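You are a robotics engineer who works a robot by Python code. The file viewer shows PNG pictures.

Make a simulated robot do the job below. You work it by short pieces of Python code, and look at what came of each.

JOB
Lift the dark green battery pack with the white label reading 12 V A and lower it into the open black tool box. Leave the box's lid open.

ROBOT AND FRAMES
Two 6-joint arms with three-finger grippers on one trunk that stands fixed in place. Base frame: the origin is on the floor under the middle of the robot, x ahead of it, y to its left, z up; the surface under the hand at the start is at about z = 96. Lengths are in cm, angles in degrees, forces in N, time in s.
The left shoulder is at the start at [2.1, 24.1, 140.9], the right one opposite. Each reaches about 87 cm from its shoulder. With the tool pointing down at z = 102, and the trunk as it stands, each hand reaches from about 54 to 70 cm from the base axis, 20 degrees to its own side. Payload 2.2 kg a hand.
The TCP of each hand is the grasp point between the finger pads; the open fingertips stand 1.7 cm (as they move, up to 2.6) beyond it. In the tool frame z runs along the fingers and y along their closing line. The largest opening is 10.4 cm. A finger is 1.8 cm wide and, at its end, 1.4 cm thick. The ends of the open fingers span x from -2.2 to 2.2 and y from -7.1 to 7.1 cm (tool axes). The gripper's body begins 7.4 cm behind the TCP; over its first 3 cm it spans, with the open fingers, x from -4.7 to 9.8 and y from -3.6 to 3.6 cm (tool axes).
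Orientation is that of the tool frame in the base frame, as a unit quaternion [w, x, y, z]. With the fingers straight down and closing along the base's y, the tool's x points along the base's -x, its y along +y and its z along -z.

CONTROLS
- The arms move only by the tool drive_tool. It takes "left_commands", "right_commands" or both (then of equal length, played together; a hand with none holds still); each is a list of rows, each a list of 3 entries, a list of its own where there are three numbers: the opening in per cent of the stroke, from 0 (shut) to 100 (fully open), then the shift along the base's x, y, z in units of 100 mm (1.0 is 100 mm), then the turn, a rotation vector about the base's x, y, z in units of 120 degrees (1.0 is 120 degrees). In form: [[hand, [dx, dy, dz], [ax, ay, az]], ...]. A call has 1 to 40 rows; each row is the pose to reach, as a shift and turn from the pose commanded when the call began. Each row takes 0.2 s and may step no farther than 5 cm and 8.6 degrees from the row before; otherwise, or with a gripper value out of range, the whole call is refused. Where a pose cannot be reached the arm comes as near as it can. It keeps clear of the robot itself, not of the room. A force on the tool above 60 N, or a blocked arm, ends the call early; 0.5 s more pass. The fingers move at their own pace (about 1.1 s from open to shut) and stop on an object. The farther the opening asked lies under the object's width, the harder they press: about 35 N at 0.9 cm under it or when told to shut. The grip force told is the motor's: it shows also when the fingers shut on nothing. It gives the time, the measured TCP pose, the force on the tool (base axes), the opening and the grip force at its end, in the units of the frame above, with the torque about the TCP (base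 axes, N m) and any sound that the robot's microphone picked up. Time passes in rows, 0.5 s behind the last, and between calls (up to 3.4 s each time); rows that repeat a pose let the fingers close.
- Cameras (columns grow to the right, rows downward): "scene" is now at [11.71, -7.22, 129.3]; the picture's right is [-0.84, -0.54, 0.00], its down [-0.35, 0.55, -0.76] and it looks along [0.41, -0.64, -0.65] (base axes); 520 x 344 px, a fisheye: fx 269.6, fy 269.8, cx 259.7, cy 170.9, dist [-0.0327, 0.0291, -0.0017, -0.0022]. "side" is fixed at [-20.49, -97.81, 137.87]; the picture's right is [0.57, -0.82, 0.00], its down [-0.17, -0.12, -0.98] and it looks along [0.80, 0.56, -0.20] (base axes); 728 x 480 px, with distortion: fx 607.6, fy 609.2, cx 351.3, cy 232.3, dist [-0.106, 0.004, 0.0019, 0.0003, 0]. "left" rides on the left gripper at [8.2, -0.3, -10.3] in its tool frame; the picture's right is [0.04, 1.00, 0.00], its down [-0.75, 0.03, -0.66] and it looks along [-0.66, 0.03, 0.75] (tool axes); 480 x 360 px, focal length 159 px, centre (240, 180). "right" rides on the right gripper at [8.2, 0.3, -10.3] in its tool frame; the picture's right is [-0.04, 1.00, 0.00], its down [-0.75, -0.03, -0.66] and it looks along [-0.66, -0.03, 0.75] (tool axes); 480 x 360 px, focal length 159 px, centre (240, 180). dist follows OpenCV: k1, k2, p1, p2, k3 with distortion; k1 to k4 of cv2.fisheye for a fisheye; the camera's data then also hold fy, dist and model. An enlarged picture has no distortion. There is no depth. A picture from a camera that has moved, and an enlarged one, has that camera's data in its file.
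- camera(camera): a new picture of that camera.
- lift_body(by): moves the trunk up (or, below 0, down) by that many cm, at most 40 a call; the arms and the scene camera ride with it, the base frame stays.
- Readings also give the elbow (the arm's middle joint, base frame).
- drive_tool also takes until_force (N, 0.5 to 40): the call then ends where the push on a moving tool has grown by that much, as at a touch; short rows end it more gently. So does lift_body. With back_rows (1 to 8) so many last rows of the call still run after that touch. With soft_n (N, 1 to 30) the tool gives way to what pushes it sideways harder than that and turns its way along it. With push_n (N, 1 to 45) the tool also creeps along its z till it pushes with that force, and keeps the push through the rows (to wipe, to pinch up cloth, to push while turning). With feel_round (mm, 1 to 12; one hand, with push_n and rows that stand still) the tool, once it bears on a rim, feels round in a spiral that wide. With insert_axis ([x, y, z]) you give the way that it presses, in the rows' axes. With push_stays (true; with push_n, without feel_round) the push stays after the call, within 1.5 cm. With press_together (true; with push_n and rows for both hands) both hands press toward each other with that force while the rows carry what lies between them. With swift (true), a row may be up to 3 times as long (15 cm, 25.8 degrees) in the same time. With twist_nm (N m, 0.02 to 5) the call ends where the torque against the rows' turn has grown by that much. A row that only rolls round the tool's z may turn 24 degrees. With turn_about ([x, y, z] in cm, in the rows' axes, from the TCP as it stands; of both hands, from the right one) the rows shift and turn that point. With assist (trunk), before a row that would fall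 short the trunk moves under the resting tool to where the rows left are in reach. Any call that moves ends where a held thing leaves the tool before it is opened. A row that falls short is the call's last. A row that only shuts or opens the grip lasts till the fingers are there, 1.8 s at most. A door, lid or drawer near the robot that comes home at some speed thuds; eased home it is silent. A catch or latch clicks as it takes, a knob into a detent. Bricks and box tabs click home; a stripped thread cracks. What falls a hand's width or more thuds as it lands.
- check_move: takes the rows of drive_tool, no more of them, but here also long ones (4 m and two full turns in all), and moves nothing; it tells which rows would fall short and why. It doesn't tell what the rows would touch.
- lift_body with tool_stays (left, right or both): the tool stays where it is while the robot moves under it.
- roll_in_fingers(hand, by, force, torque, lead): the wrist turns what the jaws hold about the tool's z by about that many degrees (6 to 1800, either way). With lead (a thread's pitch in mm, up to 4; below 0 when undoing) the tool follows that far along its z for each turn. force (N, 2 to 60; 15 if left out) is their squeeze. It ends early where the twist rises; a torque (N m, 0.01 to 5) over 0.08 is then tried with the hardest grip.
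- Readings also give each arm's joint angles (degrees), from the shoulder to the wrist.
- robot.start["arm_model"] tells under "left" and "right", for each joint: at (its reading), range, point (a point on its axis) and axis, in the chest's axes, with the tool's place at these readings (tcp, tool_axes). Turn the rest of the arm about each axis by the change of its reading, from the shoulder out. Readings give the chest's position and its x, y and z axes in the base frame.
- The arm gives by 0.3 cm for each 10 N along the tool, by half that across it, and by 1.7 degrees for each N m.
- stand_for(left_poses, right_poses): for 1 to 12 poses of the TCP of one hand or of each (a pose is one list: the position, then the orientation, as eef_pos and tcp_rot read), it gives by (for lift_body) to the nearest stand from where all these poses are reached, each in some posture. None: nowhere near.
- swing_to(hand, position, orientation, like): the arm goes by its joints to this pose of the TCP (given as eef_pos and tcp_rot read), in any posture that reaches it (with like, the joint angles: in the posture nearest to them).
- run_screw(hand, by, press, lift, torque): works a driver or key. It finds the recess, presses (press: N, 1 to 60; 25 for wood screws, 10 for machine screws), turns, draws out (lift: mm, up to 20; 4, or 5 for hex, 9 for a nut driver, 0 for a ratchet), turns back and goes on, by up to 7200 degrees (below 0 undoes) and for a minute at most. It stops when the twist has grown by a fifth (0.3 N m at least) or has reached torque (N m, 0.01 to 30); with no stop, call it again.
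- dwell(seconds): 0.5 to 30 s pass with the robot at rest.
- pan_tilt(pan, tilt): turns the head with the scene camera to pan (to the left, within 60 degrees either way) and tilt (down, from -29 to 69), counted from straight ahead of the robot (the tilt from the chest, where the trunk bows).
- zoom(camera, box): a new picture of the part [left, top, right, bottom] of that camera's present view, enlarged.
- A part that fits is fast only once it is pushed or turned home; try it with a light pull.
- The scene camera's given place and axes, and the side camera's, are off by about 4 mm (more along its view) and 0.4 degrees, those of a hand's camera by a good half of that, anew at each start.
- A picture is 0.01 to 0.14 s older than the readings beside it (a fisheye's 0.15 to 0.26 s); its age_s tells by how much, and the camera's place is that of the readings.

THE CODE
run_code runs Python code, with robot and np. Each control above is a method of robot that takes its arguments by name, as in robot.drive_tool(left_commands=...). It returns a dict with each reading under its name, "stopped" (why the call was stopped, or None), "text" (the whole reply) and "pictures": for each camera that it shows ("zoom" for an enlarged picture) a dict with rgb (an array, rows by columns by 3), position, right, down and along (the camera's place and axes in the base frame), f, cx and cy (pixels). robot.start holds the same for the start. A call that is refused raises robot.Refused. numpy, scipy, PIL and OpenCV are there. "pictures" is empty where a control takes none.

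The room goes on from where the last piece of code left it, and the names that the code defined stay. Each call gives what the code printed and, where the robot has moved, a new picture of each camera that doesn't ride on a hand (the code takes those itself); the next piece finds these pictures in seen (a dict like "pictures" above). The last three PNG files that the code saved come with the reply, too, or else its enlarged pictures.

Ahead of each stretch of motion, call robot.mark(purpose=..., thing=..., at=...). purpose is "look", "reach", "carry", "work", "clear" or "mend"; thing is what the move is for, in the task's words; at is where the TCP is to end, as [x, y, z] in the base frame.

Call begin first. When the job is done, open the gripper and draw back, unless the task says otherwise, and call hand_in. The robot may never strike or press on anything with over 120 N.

Request:
begin()

```text
The code runs in /workdir/runs/start0.
t: 0.0
left_eef_pos: [61.38, 24.09, 111.98]
left_tcp_rot: [0.001, 0.0, 1.0, -0.001]
left_force: [-0.4, 0.8, 0.1]
left_torque: [0.03, 0.01, 0.0]
left_gripper_width: 10.37
left_grasp_force: 0.1
left_joint angles: [53.2, 0.0, 0.0, 61.9, 0.0, -114.8, 0.0]
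left_elbow: [31.38, 24.1, 122.71]
right_eef_pos: [31.17, -42.26, 135.88]
right_tcp_rot: [0.001, 0.0, 1.0, 0.0]
right_force: [-0.1, 0.4, 0.0]
right_torque: [-0.04, -0.02, -0.02]
right_gripper_width: 10.42
right_grasp_force: 0.1
right_joint angles: [12.1, 118.8, 0.0, 121.0, 120.7, -86.2, 26.9]
right_elbow: [1.43, -54.28, 157.63]
trunk travel left (down, up): [-60.1, 14.1]
chest position: [0.09, -0.12, 140.88]
chest axes: [[1.0, 0.0, -0.0048], [0.0, 1.0, 0.0001], [0.0048, -0.0001, 1.0]]
head pan, tilt: [-57.3, 40.5]
at 0 s; pictures: scene, side
```

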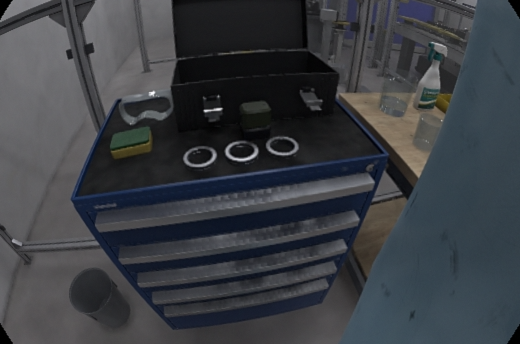

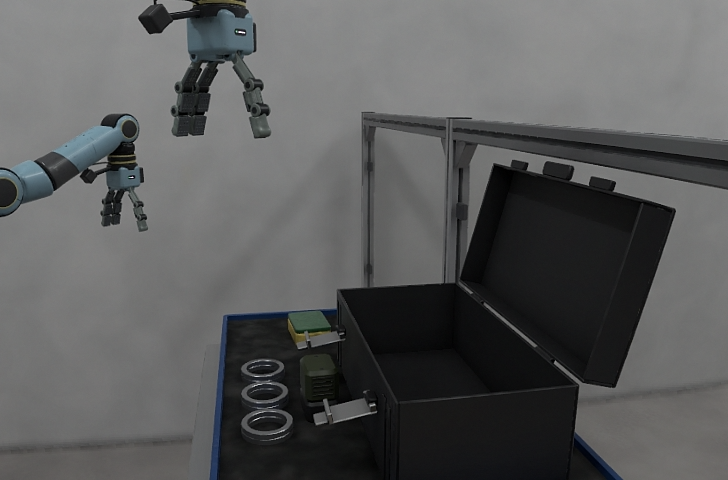

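```python
from PIL import Image
import cv2
def save(p,name,scale=1):
    im=Image.fromarray(p['rgb'])
    if scale!=1: im=im.resize((int(im.width*scale),int(im.height*scale)),Image.LANCZOS)
    im.save(name)
def info(p): return {k:v for k,v in p.items() if k!='rgb'}
z1=robot.zoom(camera='scene',box=[195,80,325,180])['pictures']['zoom']
z2=robot.zoom(camera='side',box=[230,310,410,450])['pictures']['zoom']
r0=robot.camera(camera='right')['pictures']['right']
save(z1,'z1.png');save(z2,'z2.png');save(r0,'r0.png',2)
print(info(z1),z1['rgb'].shape,info(z2),info(r0))
print(robot.start.keys())
```

```text
{'position': array([ 11.71,  -7.22, 129.3 ]), 'right': array([-8.414e-01, -5.404e-01,  2.000e-04]), 'down': array([-0.3509,  0.546 , -0.7607]), 'along': array([ 0.411 , -0.6402, -0.6491]), 'f': 1010.3, 'cx': 258.3, 'cy': 424.0, 'age_s': 0.233} (520, 520, 3) {'position': array([-20.49, -97.81, 137.87]), 'right': array([ 0.5738, -0.819 ,  0.    ]), 'down': array([-0.167, -0.117, -0.979]), 'along': array([ 0.8018,  0.5618, -0.2039]), 'f': 2034.0, 'cx': 470.9, 'cy': -259.9, 'age_s': 0.044} {'position': array([ 23.1 , -41.79, 146.06]), 'right': array([ 4.060e-02,  9.992e-01, -9.000e-04]), 'down': array([ 0.7538, -0.03  ,  0.6564]), 'along': array([ 0.6559, -0.0273, -0.7544]), 'f': 159.2, 'cx': 240.0, 'cy': 180.0, 'age_s': 0.037}
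dict_keys(['stopped', 'text', 't', 'left_eef_pos', 'left_tcp_rot', 'left_force', 'left_torque', 'left_gripper_width', 'left_grasp_force', 'left_joint angles', 'left_elbow', 'right_eef_pos', 'right_tcp_rot', 'right_force', 'right_torque', 'right_gripper_width', 'right_grasp_force', 'right_joint angles', 'right_elbow', 'trunk travel left (down, up)', 'chest position', 'chest axes', 'head pan, tilt', 'pictures', 'arm_model'])
at 0 s; pictures: z1.png, z2.png, r0.png
```

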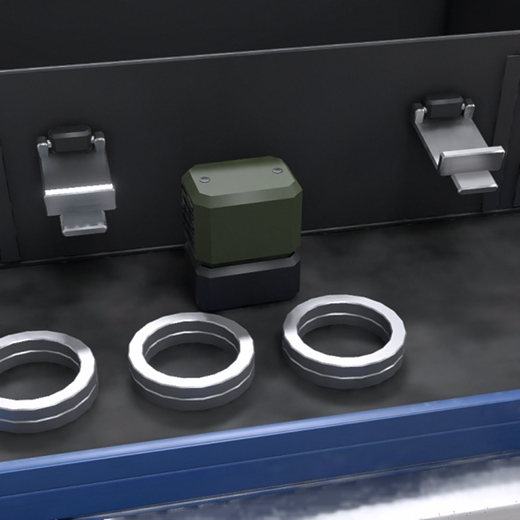

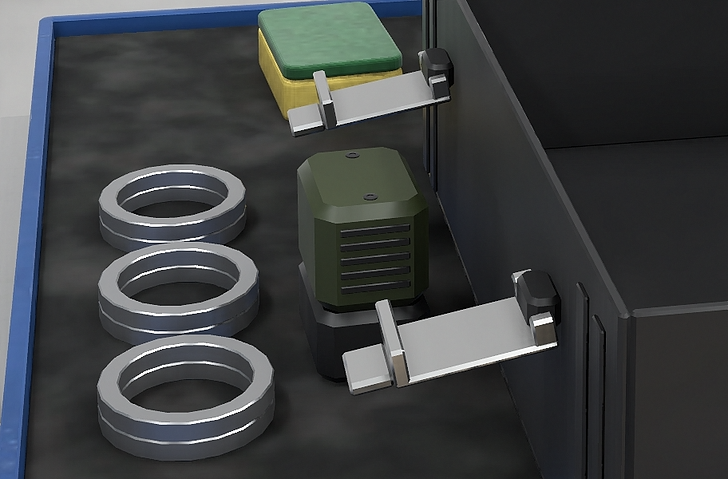

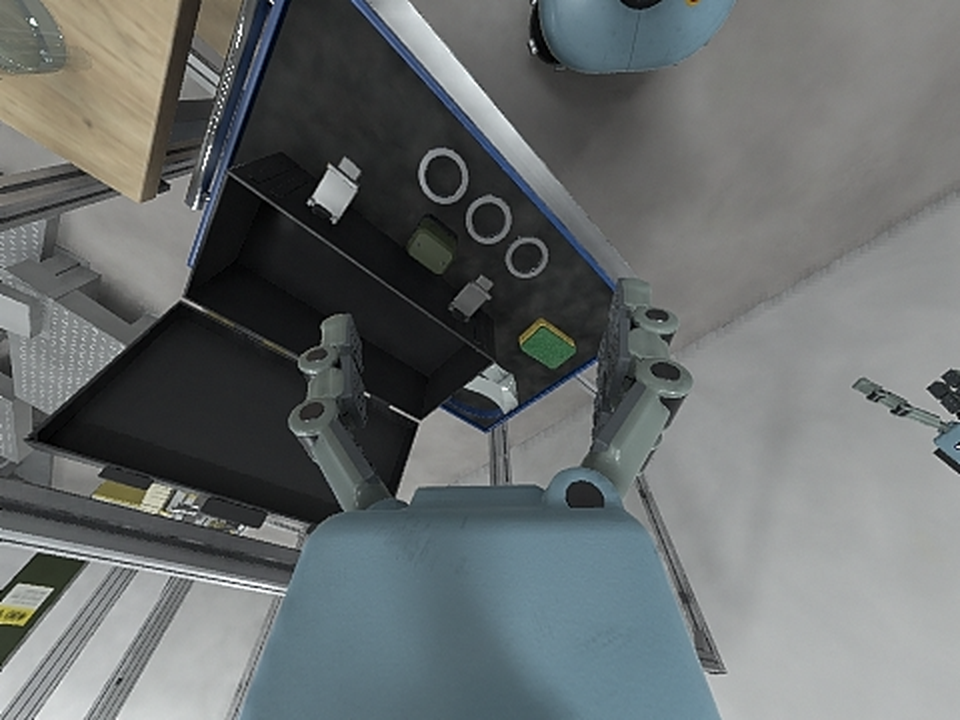

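```python
z3=robot.zoom(camera='right',box=[186,95,246,150])['pictures']['zoom']
z4=robot.zoom(camera='scene',box=[60,0,400,220])['pictures']['zoom']
z5=robot.zoom(camera='right',box=[70,50,310,230])['pictures']['zoom']
save(z3,'z3.png',2);save(z4,'z4.png',2);save(z5,'z5.png',2)
print(info(z3),z3['rgb'].shape,info(z4),info(z5))
```

```text
{'position': array([ 23.1 , -41.79, 146.06]), 'right': array([ 4.060e-02,  9.992e-01, -9.000e-04]), 'down': array([ 0.7538, -0.03  ,  0.6564]), 'along': array([ 0.6559, -0.0273, -0.7544]), 'f': 1042.0, 'cx': 397.1, 'cy': 556.4, 'age_s': 0.037} (360, 480, 3) {'position': array([ 11.71,  -7.22, 129.3 ]), 'right': array([-8.414e-01, -5.404e-01,  2.000e-04]), 'down': array([-0.3509,  0.546 , -0.7607]), 'along': array([ 0.411 , -0.6402, -0.6491]), 'f': 284.1, 'cx': 323.4, 'cy': 365.3, 'age_s': 0.233} {'position': array([ 23.1 , -41.79, 146.06]), 'right': array([ 4.060e-02,  9.992e-01, -9.000e-04]), 'down': array([ 0.7538, -0.03  ,  0.6564]), 'along': array([ 0.6559, -0.0273, -0.7544]), 'f': 318.4, 'cx': 340.0, 'cy': 260.0, 'age_s': 0.037}
at 0 s; pictures: z3.png, z4.png, z5.png
```

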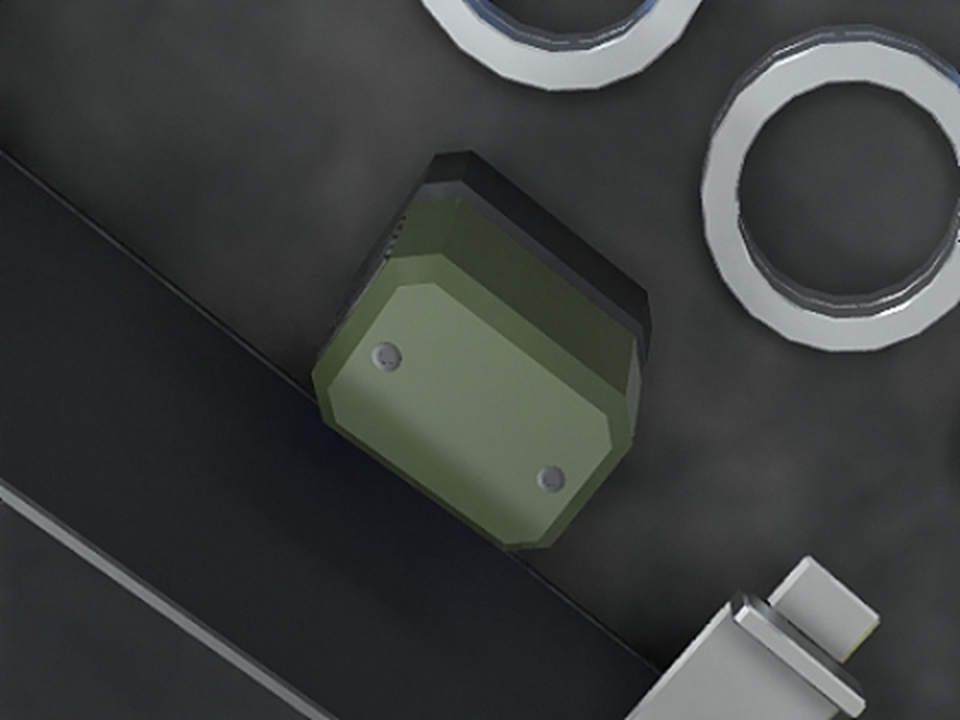

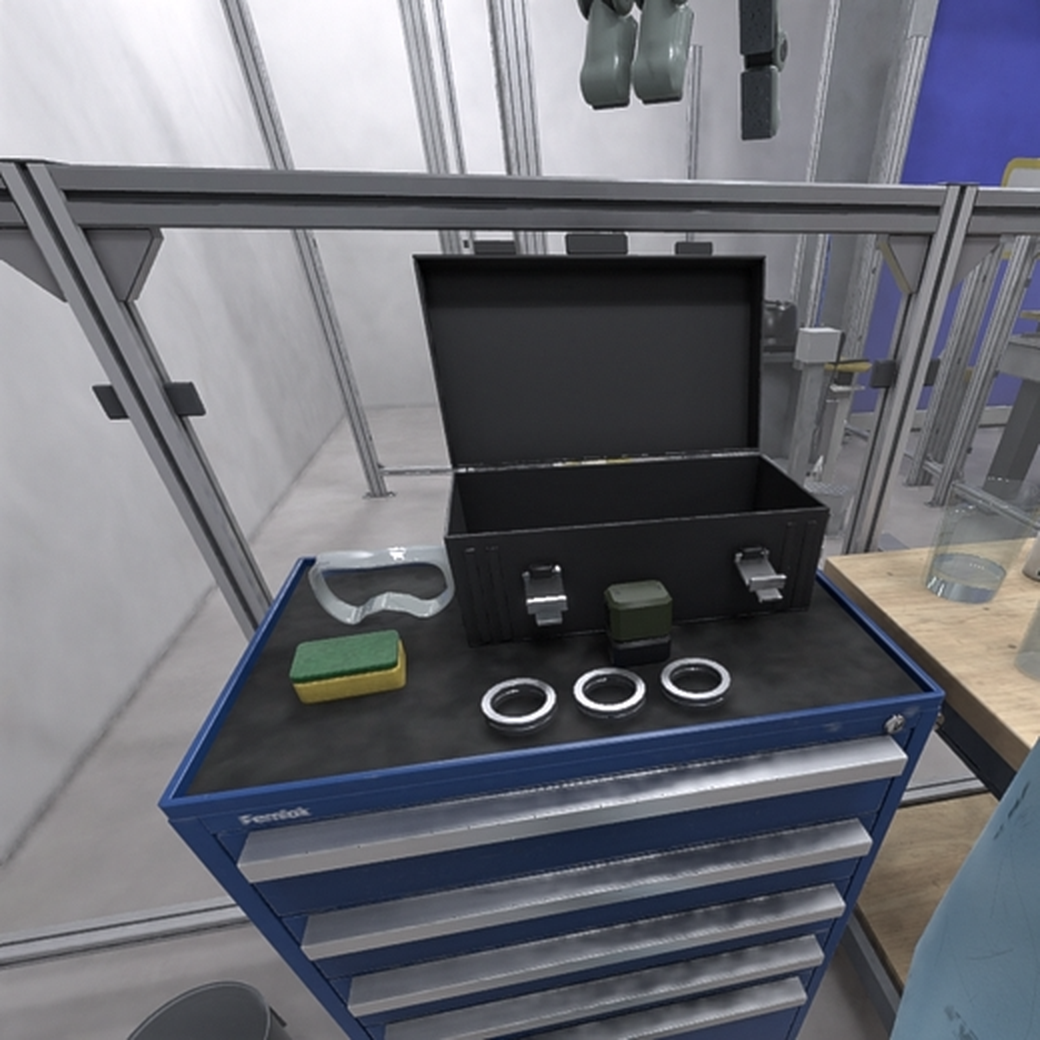

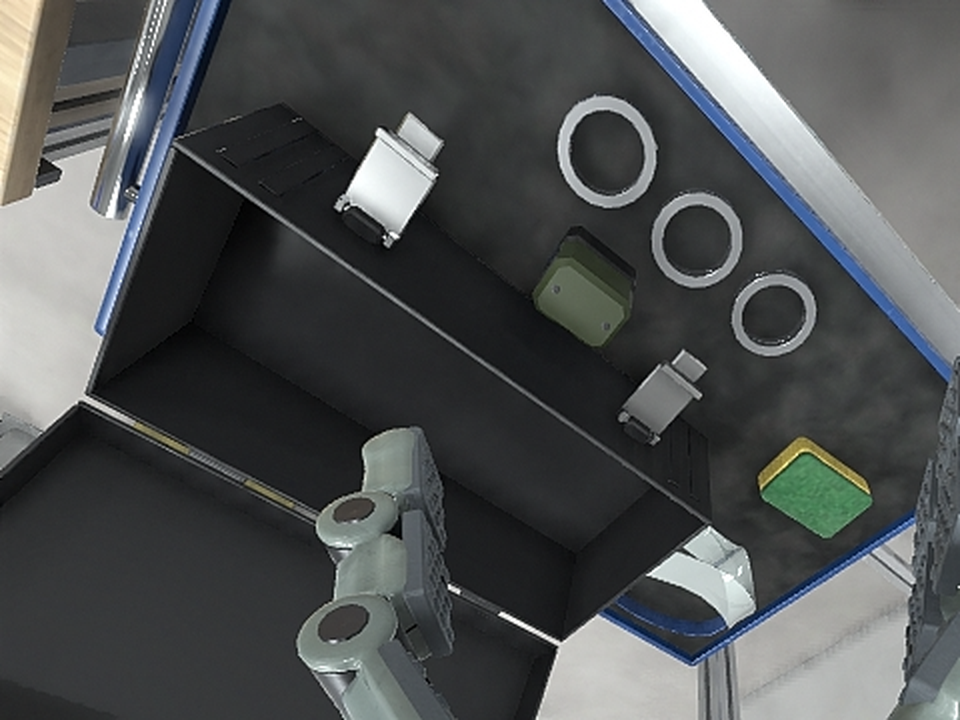

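```python
def ray(p,u,v):
    d=p['along']+p['right']*(u-p['cx'])/p['f']+p['down']*(v-p['cy'])/p['f']
    return np.array(p['position'],float),d/np.linalg.norm(d)
def tri(*obs):
    A=np.zeros((3,3));b=np.zeros(3);rs=[ray(*o) for o in obs]
    for o,d in rs:
        M=np.eye(3)-np.outer(d,d);A+=M;b+=M@o
    x=np.linalg.solve(A,b)
    return x.round(2),[round(float(np.linalg.norm(np.cross(x-o,d))),2) for o,d in rs]
def onz(p,u,v,z):
    o,d=ray(p,u,v);return (o+d*(z-o[2])/d[2]).round(2)
def proj(p,x):
    r=np.array(x)-p['position'];return np.array([p['cx']+p['f']*(r@p['right'])/(r@p['along']),p['cy']+p['f']*(r@p['down'])/(r@p['along'])])
sA=tri((z1,205,179.5),(z2,352.5,155),(z3,551/2,479/2));sB=tri((z1,277.5,171),(z2,370,197),(z3,386/2,357/2))
print(sA,sB)
print(tri((z1,205,179.5),(z2,352.5,155)),tri((z1,277.5,171),(z2,370,197)))
zs=robot.zoom(camera='side',box=[300,130,700,480])['pictures']['zoom']
save(zs,'zs.png',2);print(info(zs))
zt=sA[0][2]
for uv in [(312,372),(322,420),(503,548),(552,546),(633,442),(627,397),(442,254),(392,256)]:
    print(uv,onz(z3,uv[0]/2,uv[1]/2,zt-0.6))
```

```text
(array([ 41.7 , -48.05, 103.68]), [0.27, 0.14, 0.31]) (array([ 38.95, -51.11, 103.62]), [0.27, 0.12, 0.3])
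(array([ 41.57, -48.28, 103.69]), [0.07, 0.07]) (array([ 38.81, -51.35, 103.65]), [0.06, 0.06])
{'position': array([-20.49, -97.81, 137.87]), 'right': array([ 0.5738, -0.819 ,  0.    ]), 'down': array([-0.167, -0.117, -0.979]), 'along': array([ 0.8018,  0.5618, -0.2039]), 'f': 791.3, 'cx': 198.2, 'cy': 139.0, 'age_s': 0.044}
(312, 372) [ 39.58 -52.58 103.08]
(322, 420) [ 40.61 -52.56 103.08]
(503, 548) [ 43.66 -49.11 103.08]
(552, 546) [ 43.66 -48.02 103.08]
(633, 442) [ 41.35 -46.02 103.08]
(627, 397) [ 40.37 -46.05 103.08]
(442, 254) [ 37.29 -49.5  103.08]
(392, 256) [ 37.29 -50.51 103.08]
at 0 s; pictures: zs.png
```

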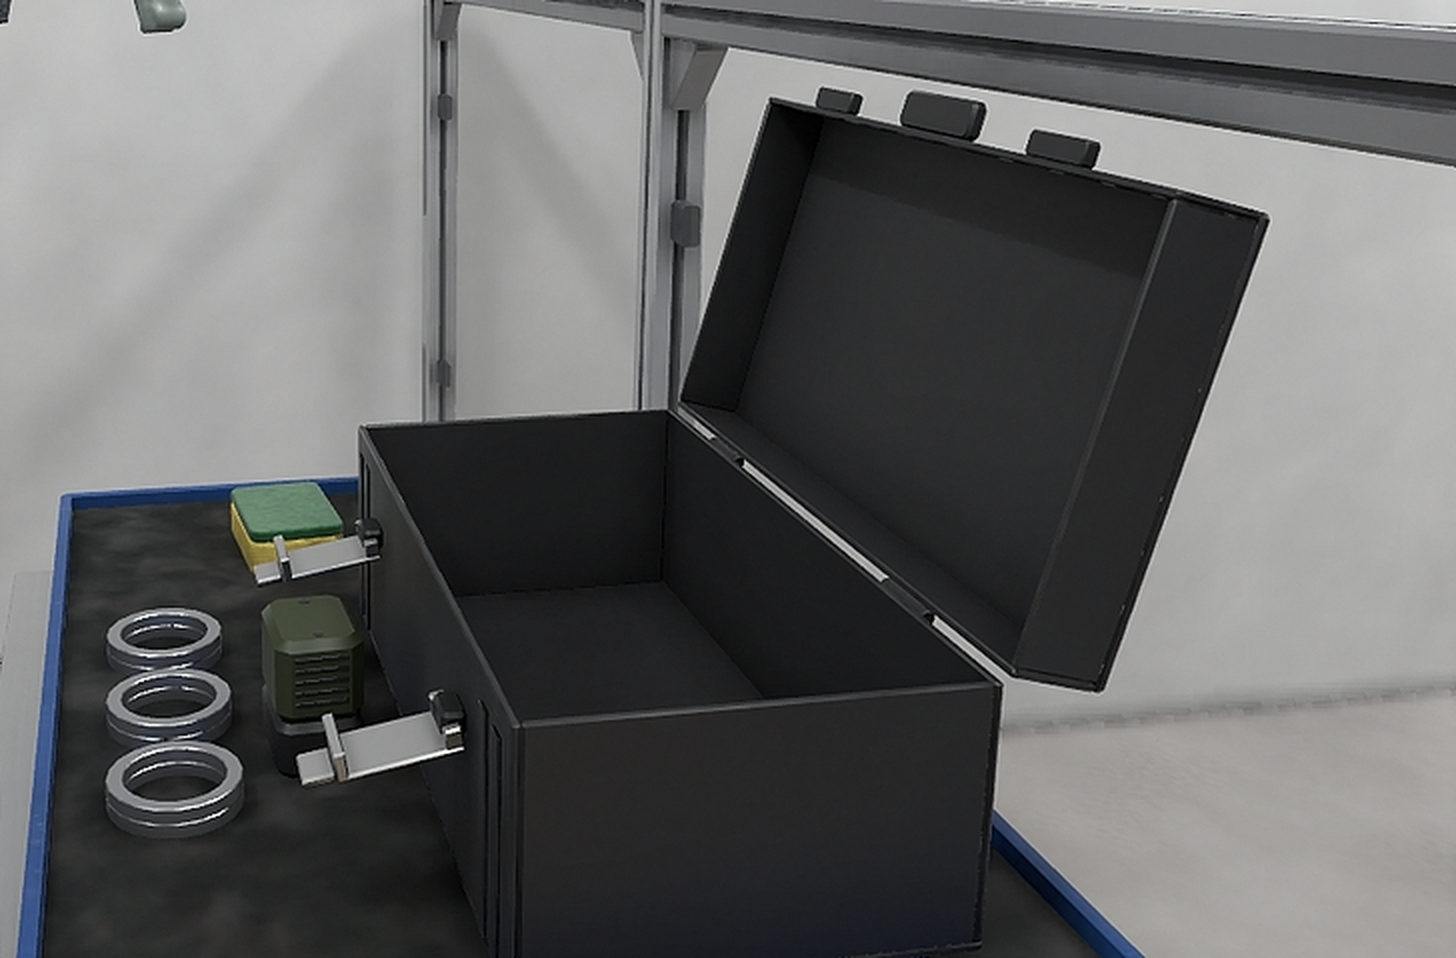

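```python
def T(*o): return tri(*[(p,u/2,v/2) for p,u,v in o])
pts={}
pts['FL']=T((zs,362,427),(z4,445,536),(z5,710,524))
pts['FR']=T((zs,518,725),(z4,829,506),(z5,174,142))
pts['BL']=T((zs,670,410),(z4,454,472),(z5,561,642))
pts['BR']=T((zs,1000,682),(z4,759,454),(z5,87,392))
pts['lidL']=T((zs,771,99),(z4,414,256))
pts['lidR']=T((zs,1173,199),(z4,765,257))
pts['floorBL']=T((zs,662,580),(z5,577,553))
pts['footFL']=T((zs,362,640),(z4,469,646),(z5,709,436))
pts['latchLtip']=tri((z1,84,231),(z2,292,128),(z5,694/2,359/2))
pts['latchRtip']=tri((z1,478,188),(z2,347,372),(z5,426/2,127/2))
pts['latchLbase']=tri((z1,70,131),(z2,435,53),(z5,639/2,429/2))
pts['latchRbase']=tri((z1,443,99),(z2,537,279),(z5,363/2,226/2))
C=(sA[0]+sB[0])/2
u=pts['FL'][0]-pts['FR'][0];u[2]=0;u/=np.linalg.norm(u);w=np.array([u[1],-u[0],0])
print(u,w,np.degrees(np.arctan2(u[1],u[0])))
for k,v in pts.items(): print(k,v,np.round([(v[0]-C)@u,(v[0]-C)@w],2))
d=sA[0]-sB[0];print(np.degrees(np.arctan2(d[1],d[0])))
print(onz(z1,207,309,96),onz(z1,293,299,96))
print(tri((z1,293,299),(z2,318,373),(z3,472/2,151/2)))
print(robot.start['arm_model']['right'])
g=robot.zoom(camera='side',box=[110,0,320,150])['pictures']['zoom'];save(g,'g.png',1.5)
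```

```text
[0.70454297 0.70966133 0.        ] [ 0.70966133 -0.70454297  0.        ] 45.20736709859763
FL (array([ 56.31, -41.12, 108.45]), [0.2, 0.19, 0.31]) [17.27  5.38]
FR (array([ 28.78, -68.85, 108.19]), [0.19, 0.37, 0.41]) [-21.81   5.38]
BL (array([ 70.6 , -55.39, 108.47]), [0.25, 0.27, 0.44]) [17.21 25.58]
BR (array([ 43.18, -83.27, 108.13]), [0.28, 0.31, 0.5]) [-21.9   25.76]
lidL (array([ 74.8 , -59.84, 128.53]), [0.06, 0.06]) [17.01 31.69]
lidR (array([ 46.87, -87.58, 128.3 ]), [0.0, 0.0]) [-22.36  31.42]
floorBL (array([ 70.95, -55.14,  96.36]), [0.3, 0.3]) [17.63 25.65]
footFL (array([ 56.69, -41.12,  95.1 ]), [1.06, 1.0, 0.7]) [17.53  5.65]
latchLtip (array([ 45.15, -41.91, 102.31]), [0.19, 0.13, 0.25]) [ 8.84 -1.98]
latchRtip (array([ 29.53, -57.42, 102.37]), [0.27, 0.14, 0.3]) [-13.17  -2.14]
latchLbase (array([ 49.53, -46.37, 105.22]), [0.19, 0.36, 0.38]) [8.76 4.27]
latchRbase (array([ 34.2 , -61.99, 105.02]), [0.31, 0.28, 0.34]) [-13.12   4.4 ]
48.05419366103156
[ 40.93 -47.17  96.  ] [ 37.24 -50.8   96.  ]
(array([ 37.04, -49.91,  96.51]), [0.28, 0.11, 0.32])
{'at': [12.14, 118.79, 0.0, 120.95, 120.74, -86.23, 26.85], 'range': [[-66.0, 170.0], [-23.0, 147.0], [0.0, 0.0], [2.0, 144.0], [-164.0, 164.0], [-115.0, 115.0], [-172.0, 172.0]], 'point': [[1.95, -17.0, 0.03], [1.95, -24.1, 0.03], [0.9, -33.12, 4.88], [1.44, -54.18, 16.83], [11.74, -51.89, 17.76], [30.92, -42.18, 16.44], [30.94, -42.18, 10.94]], 'axis': [[0.0, -1.0, 0.0001], [-0.9776, 0.0, -0.2106], [0.0, 0.0, 0.0], [-0.1846, 0.4817, 0.8567], [0.8905, 0.4508, -0.0616], [0.4518, -0.8921, 0.0023], [0.0048, -0.0002, -1.0]], 'slides': [False, False, False, False, False, False, False], 'tcp': [31.02, -42.19, -4.78], 'tool_axes': [[-1.0, -0.0001, -0.0048], [-0.0001, 1.0, -0.0002], [0.0048, -0.0002,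 -1.0]]}
at 0 s; pictures: g.png
```

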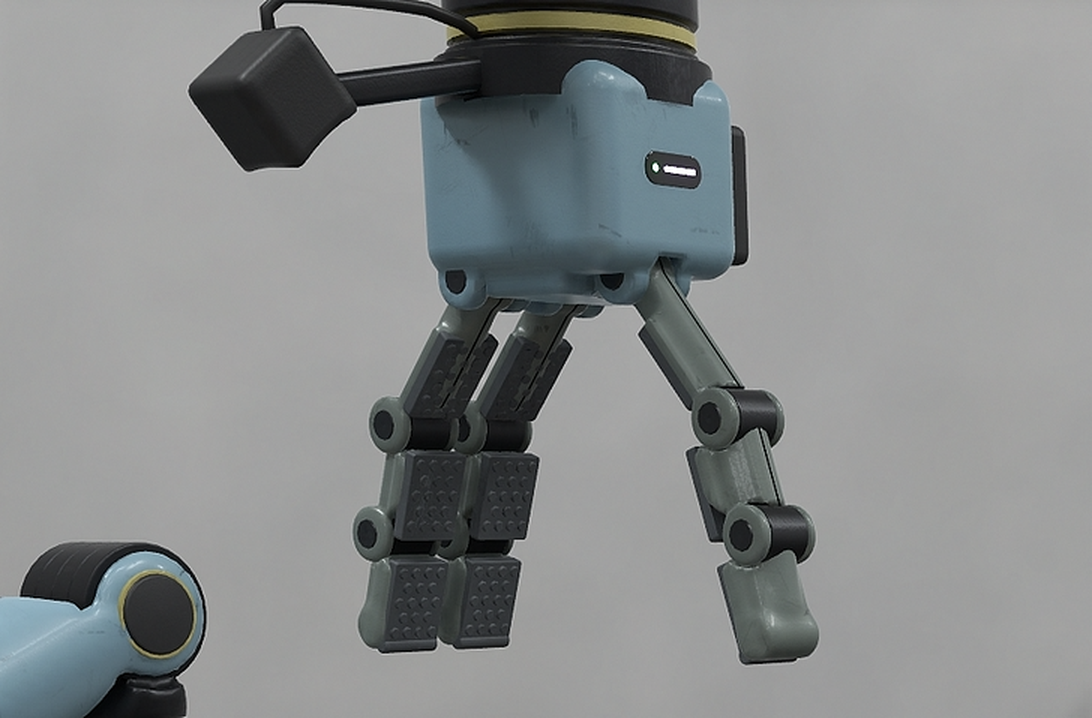

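```python
from scipy.spatial.transform import Rotation as R
P0=np.array(robot.start['right_eef_pos'])
G=np.array([40.35,-49.55,101.5])
place=G+(-3)*u+15*w
def row(p,yaw,g,P=P0): return [g,list((np.array(p)-P)/10),[0,0,yaw/120]]
print(place)
print(robot.check_move(right_commands=[row(G+[0,0,9],-42,78),row(G,-42,78),row(G+[0,0,17],-42,78),row(place+[0,0,17],-42,78),row(place,-42,78)])['text'])
l0=robot.camera(camera='left')['pictures']['left'];save(l0,'l0.png',2)
a=robot.zoom(camera='scene',box=[330,20,480,200])['pictures']['zoom'];save(a,'a.png',1.5)
b=robot.zoom(camera='right',box=[0,260,60,340])['pictures']['zoom'];save(b,'b.png',1.5)
```

```text
[ 48.88129109 -62.24712851 101.5       ]
right hand would fall short: row 5 (row 5: joint 1 at its end (1 is at the shoulder); short by 7.9 cm and 0.0 degrees; another posture of the arm reaches the last pose; with assist the robot looks for a place from which the rows are in reach)
at 0 s; pictures: scene, side, l0.png, a.png, b.png
```

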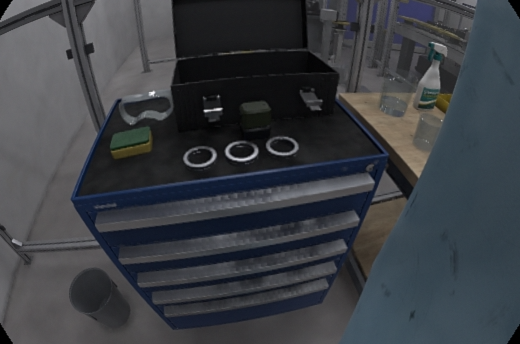

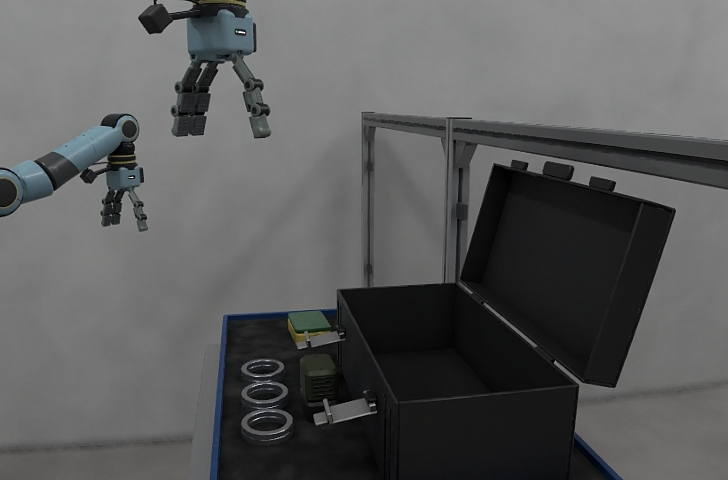

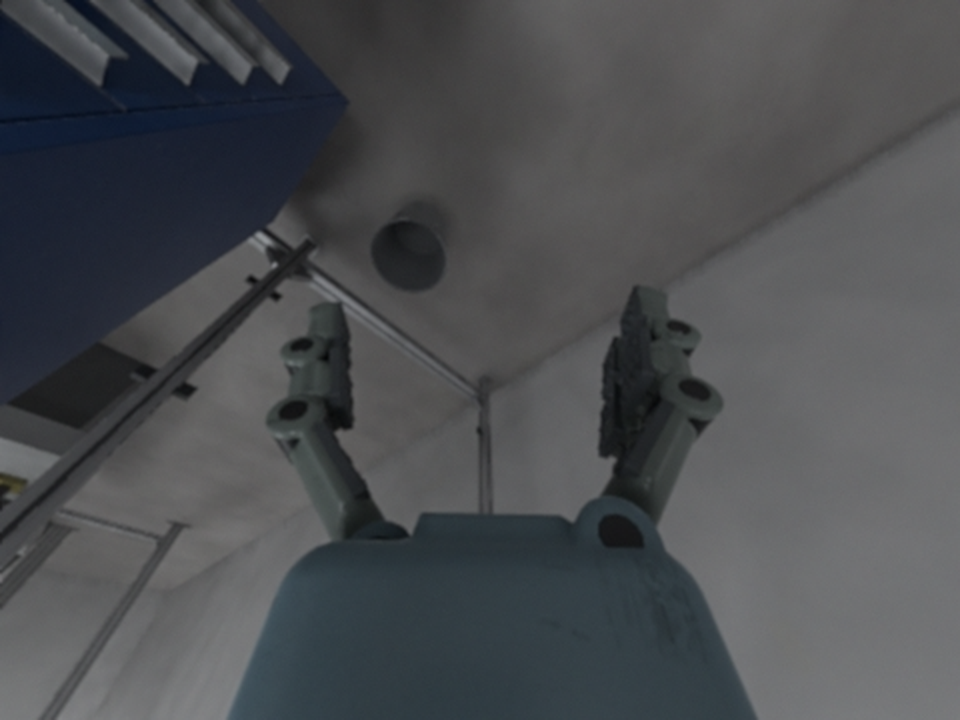

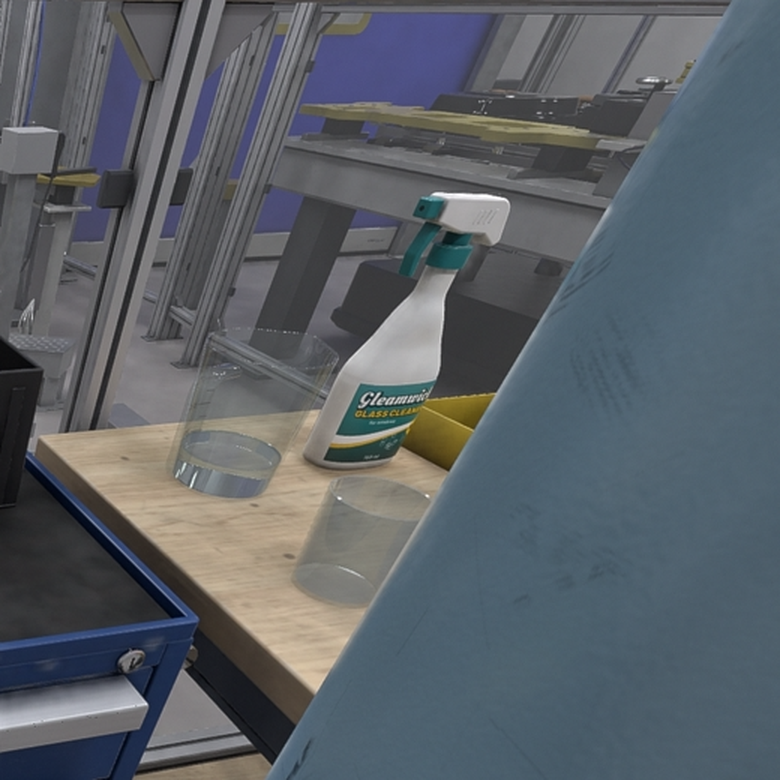

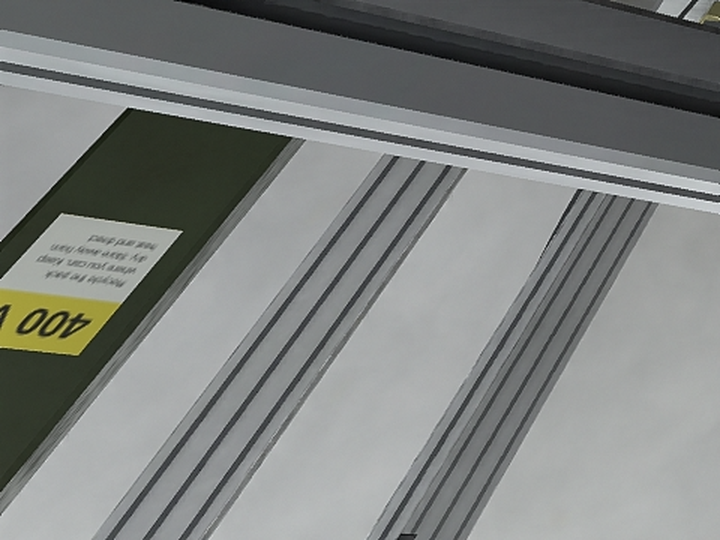

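```python
from scipy.optimize import least_squares
am=robot.start['arm_model']['right']
def fk(q,chest):
    Rm=np.eye(3);t=np.zeros(3);ps=[]
    for i in range(7):
        p=np.array(am['point'][i]);ax=np.array(am['axis'][i])
        ps.append(Rm@p+t)
        if np.linalg.norm(ax)<.5: continue
        Ri=R.from_rotvec(ax/np.linalg.norm(ax)*np.radians(q[i]-am['at'][i])).as_matrix()
        t=Rm@(p-Ri@p)+t;Rm=Rm@Ri
    CA=np.array(robot.start['chest axes']).T
    return CA@(Rm@np.array(am['tcp'])+t)+chest,CA@Rm@np.array(am['tool_axes']).T,[CA@p+chest for p in ps]
def Rt(yaw): return (R.from_euler('z',yaw,degrees=True)*R.from_quat([0,1,0,0]))
def ik(p,yaw,q0,chest):
    def f(q):
        x,Rm,_=fk(q,chest);return np.r_[x-p,20*(R.from_matrix(Rm)*Rt(yaw).inv()).as_rotvec(),q[2]]
    s=least_squares(f,q0);return s.x,s.cost
ch=np.array(robot.start['chest position'])
for dz in [0,-8,-12,-16,-20]:
    q=np.array(am['at']);print('dz',dz)
    for p in [G+[0,0,17],G,G+[0,0,17],place+[0,0,17],place]:
        q,c=ik(p,-42,q,ch+[0,0,dz]);print(p.round(1),q.round(0),round(c,3),fk(q,ch+[0,0,dz])[2][3].round(0))
qq=Rt(-42).as_quat();qw=[qq[3],*qq[:3]]
print(robot.stand_for(right_poses=[list(p)+qw for p in [G,G+[0,0,17],place+[0,0,17],place]])['text'])
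```

```text
dz 0
[ 40.4 -49.6 118.5] [-27. 123.  -0. 103. 116. -56.  55.] 0.0 [ 13. -53. 156.]
[ 40.4 -49.6 101.5] [-60. 134.   0.  94. 128. -27.  49.] 0.0 [ 24. -49. 150.]
[ 40.4 -49.6 118.5] [-27. 123.  -0. 103. 116. -56.  55.] 0.0 [ 13. -53. 156.]
[ 48.9 -62.2 118.5] [-53. 134.   0.  59. 151. -61.  17.] 0.0 [ 23. -49. 153.]
[ 48.9 -62.2 101.5] [-82. 139.   0.  47. 174. -49.   6.] 0.0 [ 28. -47. 141.]
dz -8
[ 40.4 -49.6 118.5] [-17. 125.  -0. 102. 121. -67.  52.] 0.0 [ 11. -52. 151.]
[ 40.4 -49.6 101.5] [-43. 127.  -0. 100. 118. -41.  54.] 0.0 [ 18. -52. 146.]
[ 40.4 -49.6 118.5] [-17. 125.   0. 102. 121. -67.  52.] 0.0 [ 11. -52. 151.]
[ 48.9 -62.2 118.5] [-45. 135.   0.  58. 148. -70.  18.] 0.0 [ 21. -49. 148.]
[ 48.9 -62.2 101.5] [-67. 136.  -0.  56. 160. -53.  13.] 0.0 [ 26. -48. 140.]
dz -12
[ 40.4 -49.6 118.5] [-13. 127.   0. 100. 125. -71.  50.] 0.0 [ 10. -51. 148.]
[ 40.4 -49.6 101.5] [-36. 125.   0. 102. 116. -48.  55.] 0.0 [ 16. -52. 143.]
[ 40.4 -49.6 118.5] [-13. 127.  -0. 100. 125. -71.  50.] 0.0 [ 10. -51. 148.]
[ 48.9 -62.2 118.5] [-42. 136.  -0.  55. 148. -76.  18.] 0.0 [ 21. -48. 145.]
[ 48.9 -62.2 101.5] [-60. 135.   0.  58. 155. -56.  15.] 0.0 [ 25. -49. 138.]
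dz -16
[ 40.4 -49.6 118.5] [-11. 131.  -0.  97. 129. -75.  48.] 0.0 [  9. -50. 146.]
[ 40.4 -49.6 101.5] [-29. 123.  -0. 103. 116. -55.  55.] 0.0 [ 14. -53. 140.]
[ 40.4 -49.6 118.5] [-11. 131.  -0.  97. 129. -75.  48.] 0.0 [  9. -50. 146.]
[ 48.9 -62.2 118.5] [-40. 138.  -0.  51. 149. -81.  17.] 0.0 [ 21. -47. 142.]
[ 48.9 -62.2 101.5] [-55. 134.  -0.  59. 152. -60.  17.] 0.0 [ 23. -49. 136.]
dz -20
[ 40.4 -49.6 118.5] [ -9. 134.  -0.  94. 134. -78.  45.] 0.0 [  9. -49. 144.]
[ 40.4 -49.6 101.5] [-23. 123.  -0. 103. 118. -61.  54.] 0.0 [ 12. -53. 137.]
[ 40.4 -49.6 118.5] [ -9. 134.  -0.  94. 134. -78.  45.] 0.0 [  9. -49. 144.]
[ 48.9 -62.2 118.5] [-40. 140.  -0.  46. 150. -87.  15.] 0.0 [ 21. -46. 139.]
[ 48.9 -62.2 101.5] [-50. 134.   0.  59. 149. -65.  18.] 0.0 [ 22. -49. 134.]
by: -10.0
at 0 s; pictures: scene, side
```

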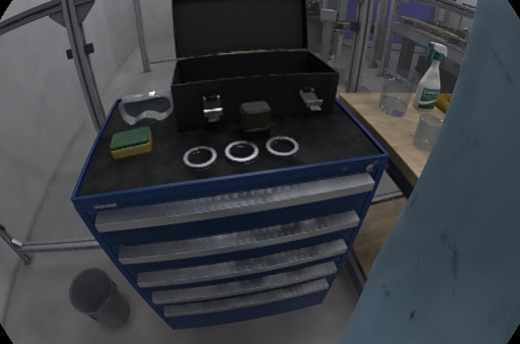

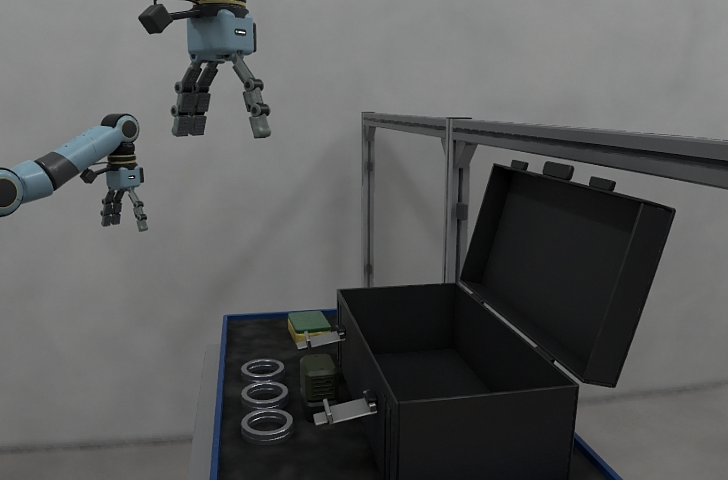

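```python
robot.mark(purpose='reach',thing='dark green battery pack',at=[31.2,-42.3,121.9])
r=robot.lift_body(by=-14);print(r['text'])
P=np.array(r['right_eef_pos'])
print(robot.check_move(right_commands=[row(p,-42,78,P) for p in [G+[0,0,9],G,G+[0,0,17],place+[0,0,17],place]])['text'])
```

```text
t: 2.3
left_eef_pos: [61.54, 24.14, 96.92]
left_tcp_rot: [-0.009, 0.0, 1.0, 0.001]
left_force: [0.0, 0.0, 0.4]
left_torque: [0.0, -0.02, -0.01]
left_gripper_width: 10.37
left_grasp_force: 0.0
left_joint angles: [53.5, 0.0, 0.0, 62.5, 0.0, -115.2, 0.0]
left_elbow: [31.56, 24.14, 107.91]
right_eef_pos: [31.18, -42.25, 121.94]
right_tcp_rot: [0.001, 0.0, 1.0, 0.0]
right_force: [1.1, -0.3, 0.4]
right_torque: [0.0, 0.0, -0.03]
right_gripper_width: 10.42
right_grasp_force: 0.1
right_joint angles: [16.2, 115.9, 0.0, 122.0, 119.4, -89.3, 28.5]
right_elbow: [2.15, -54.92, 142.21]
trunk travel left (down, up): [-46.1, 28.1]
chest position: [0.84, -0.04, 126.84]
chest axes: [[0.9995, 0.0, -0.0311], [0.0, 1.0, 0.0003], [0.0311, -0.0003, 0.9995]]
head pan, tilt: [-57.3, 40.5]
every row is in reach
at 2 s; pictures: scene, side
```

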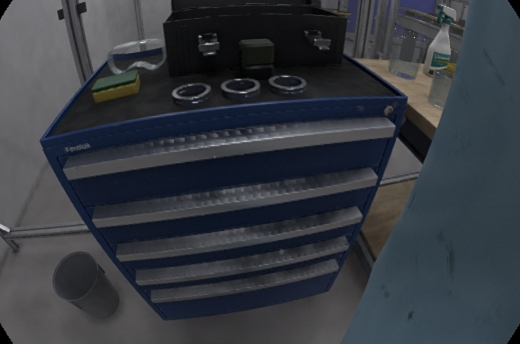

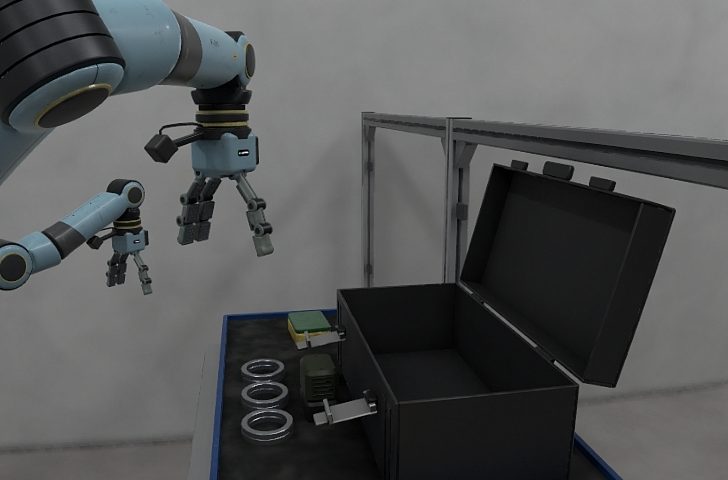

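```python
from math import comb
def ease(t): t=np.clip(t,0,1);return t*t*(3-2*t)
def bez(cp,s):
    n=len(cp)-1;return sum(comb(n,i)*s**i*(1-s)**(n-i)*np.array(c,float) for i,c in enumerate(cp))
def show(r):
    print({k:r[k] for k in r if k.startswith('right') or k in('t','stopped')})
pre=G+[0,0,8]
N=9;rows=[]
for i in range(1,N+1):
    s=ease(i/N)
    rows.append(row(bez([P,pre+[0,0,9],pre],s),-41.8*s,100-22*s,P))
robot.mark(purpose='reach',thing='dark green battery pack',at=list(pre))
r=robot.drive_tool(right_commands=rows);show(r)
P=np.array(r['right_eef_pos'])
h1=robot.zoom(camera='right',box=[150,60,330,195])['pictures']['zoom'];save(h1,'h1.png',2)
s1=robot.zoom(camera='scene',box=[195,0,325,100])['pictures']['zoom'];save(s1,'s1.png',2)
d1=robot.zoom(camera='side',box=[230,260,410,430])['pictures']['zoom'];save(d1,'d1.png',2)
```

```text
{'stopped': None, 't': 4.6, 'right_eef_pos': [40.47, -49.64, 109.4], 'right_tcp_rot': [-0.002, 0.358, 0.934, -0.001], 'right_force': [-0.3, 0.0, 0.1], 'right_torque': [0.01, 0.02, 0.0], 'right_gripper_width': 8.15, 'right_grasp_force': 0.0, 'right_joint angles': [-16.4, 121.3, 0.0, 103.7, 116.5, -65.4, 54.8], 'right_elbow': [11.05, -53.48, 142.87], "right joints allow a turn about the tool's z of": [110.0, -220.0]}
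at 5 s; pictures: scene, side, h1.png, s1.png, d1.png
```

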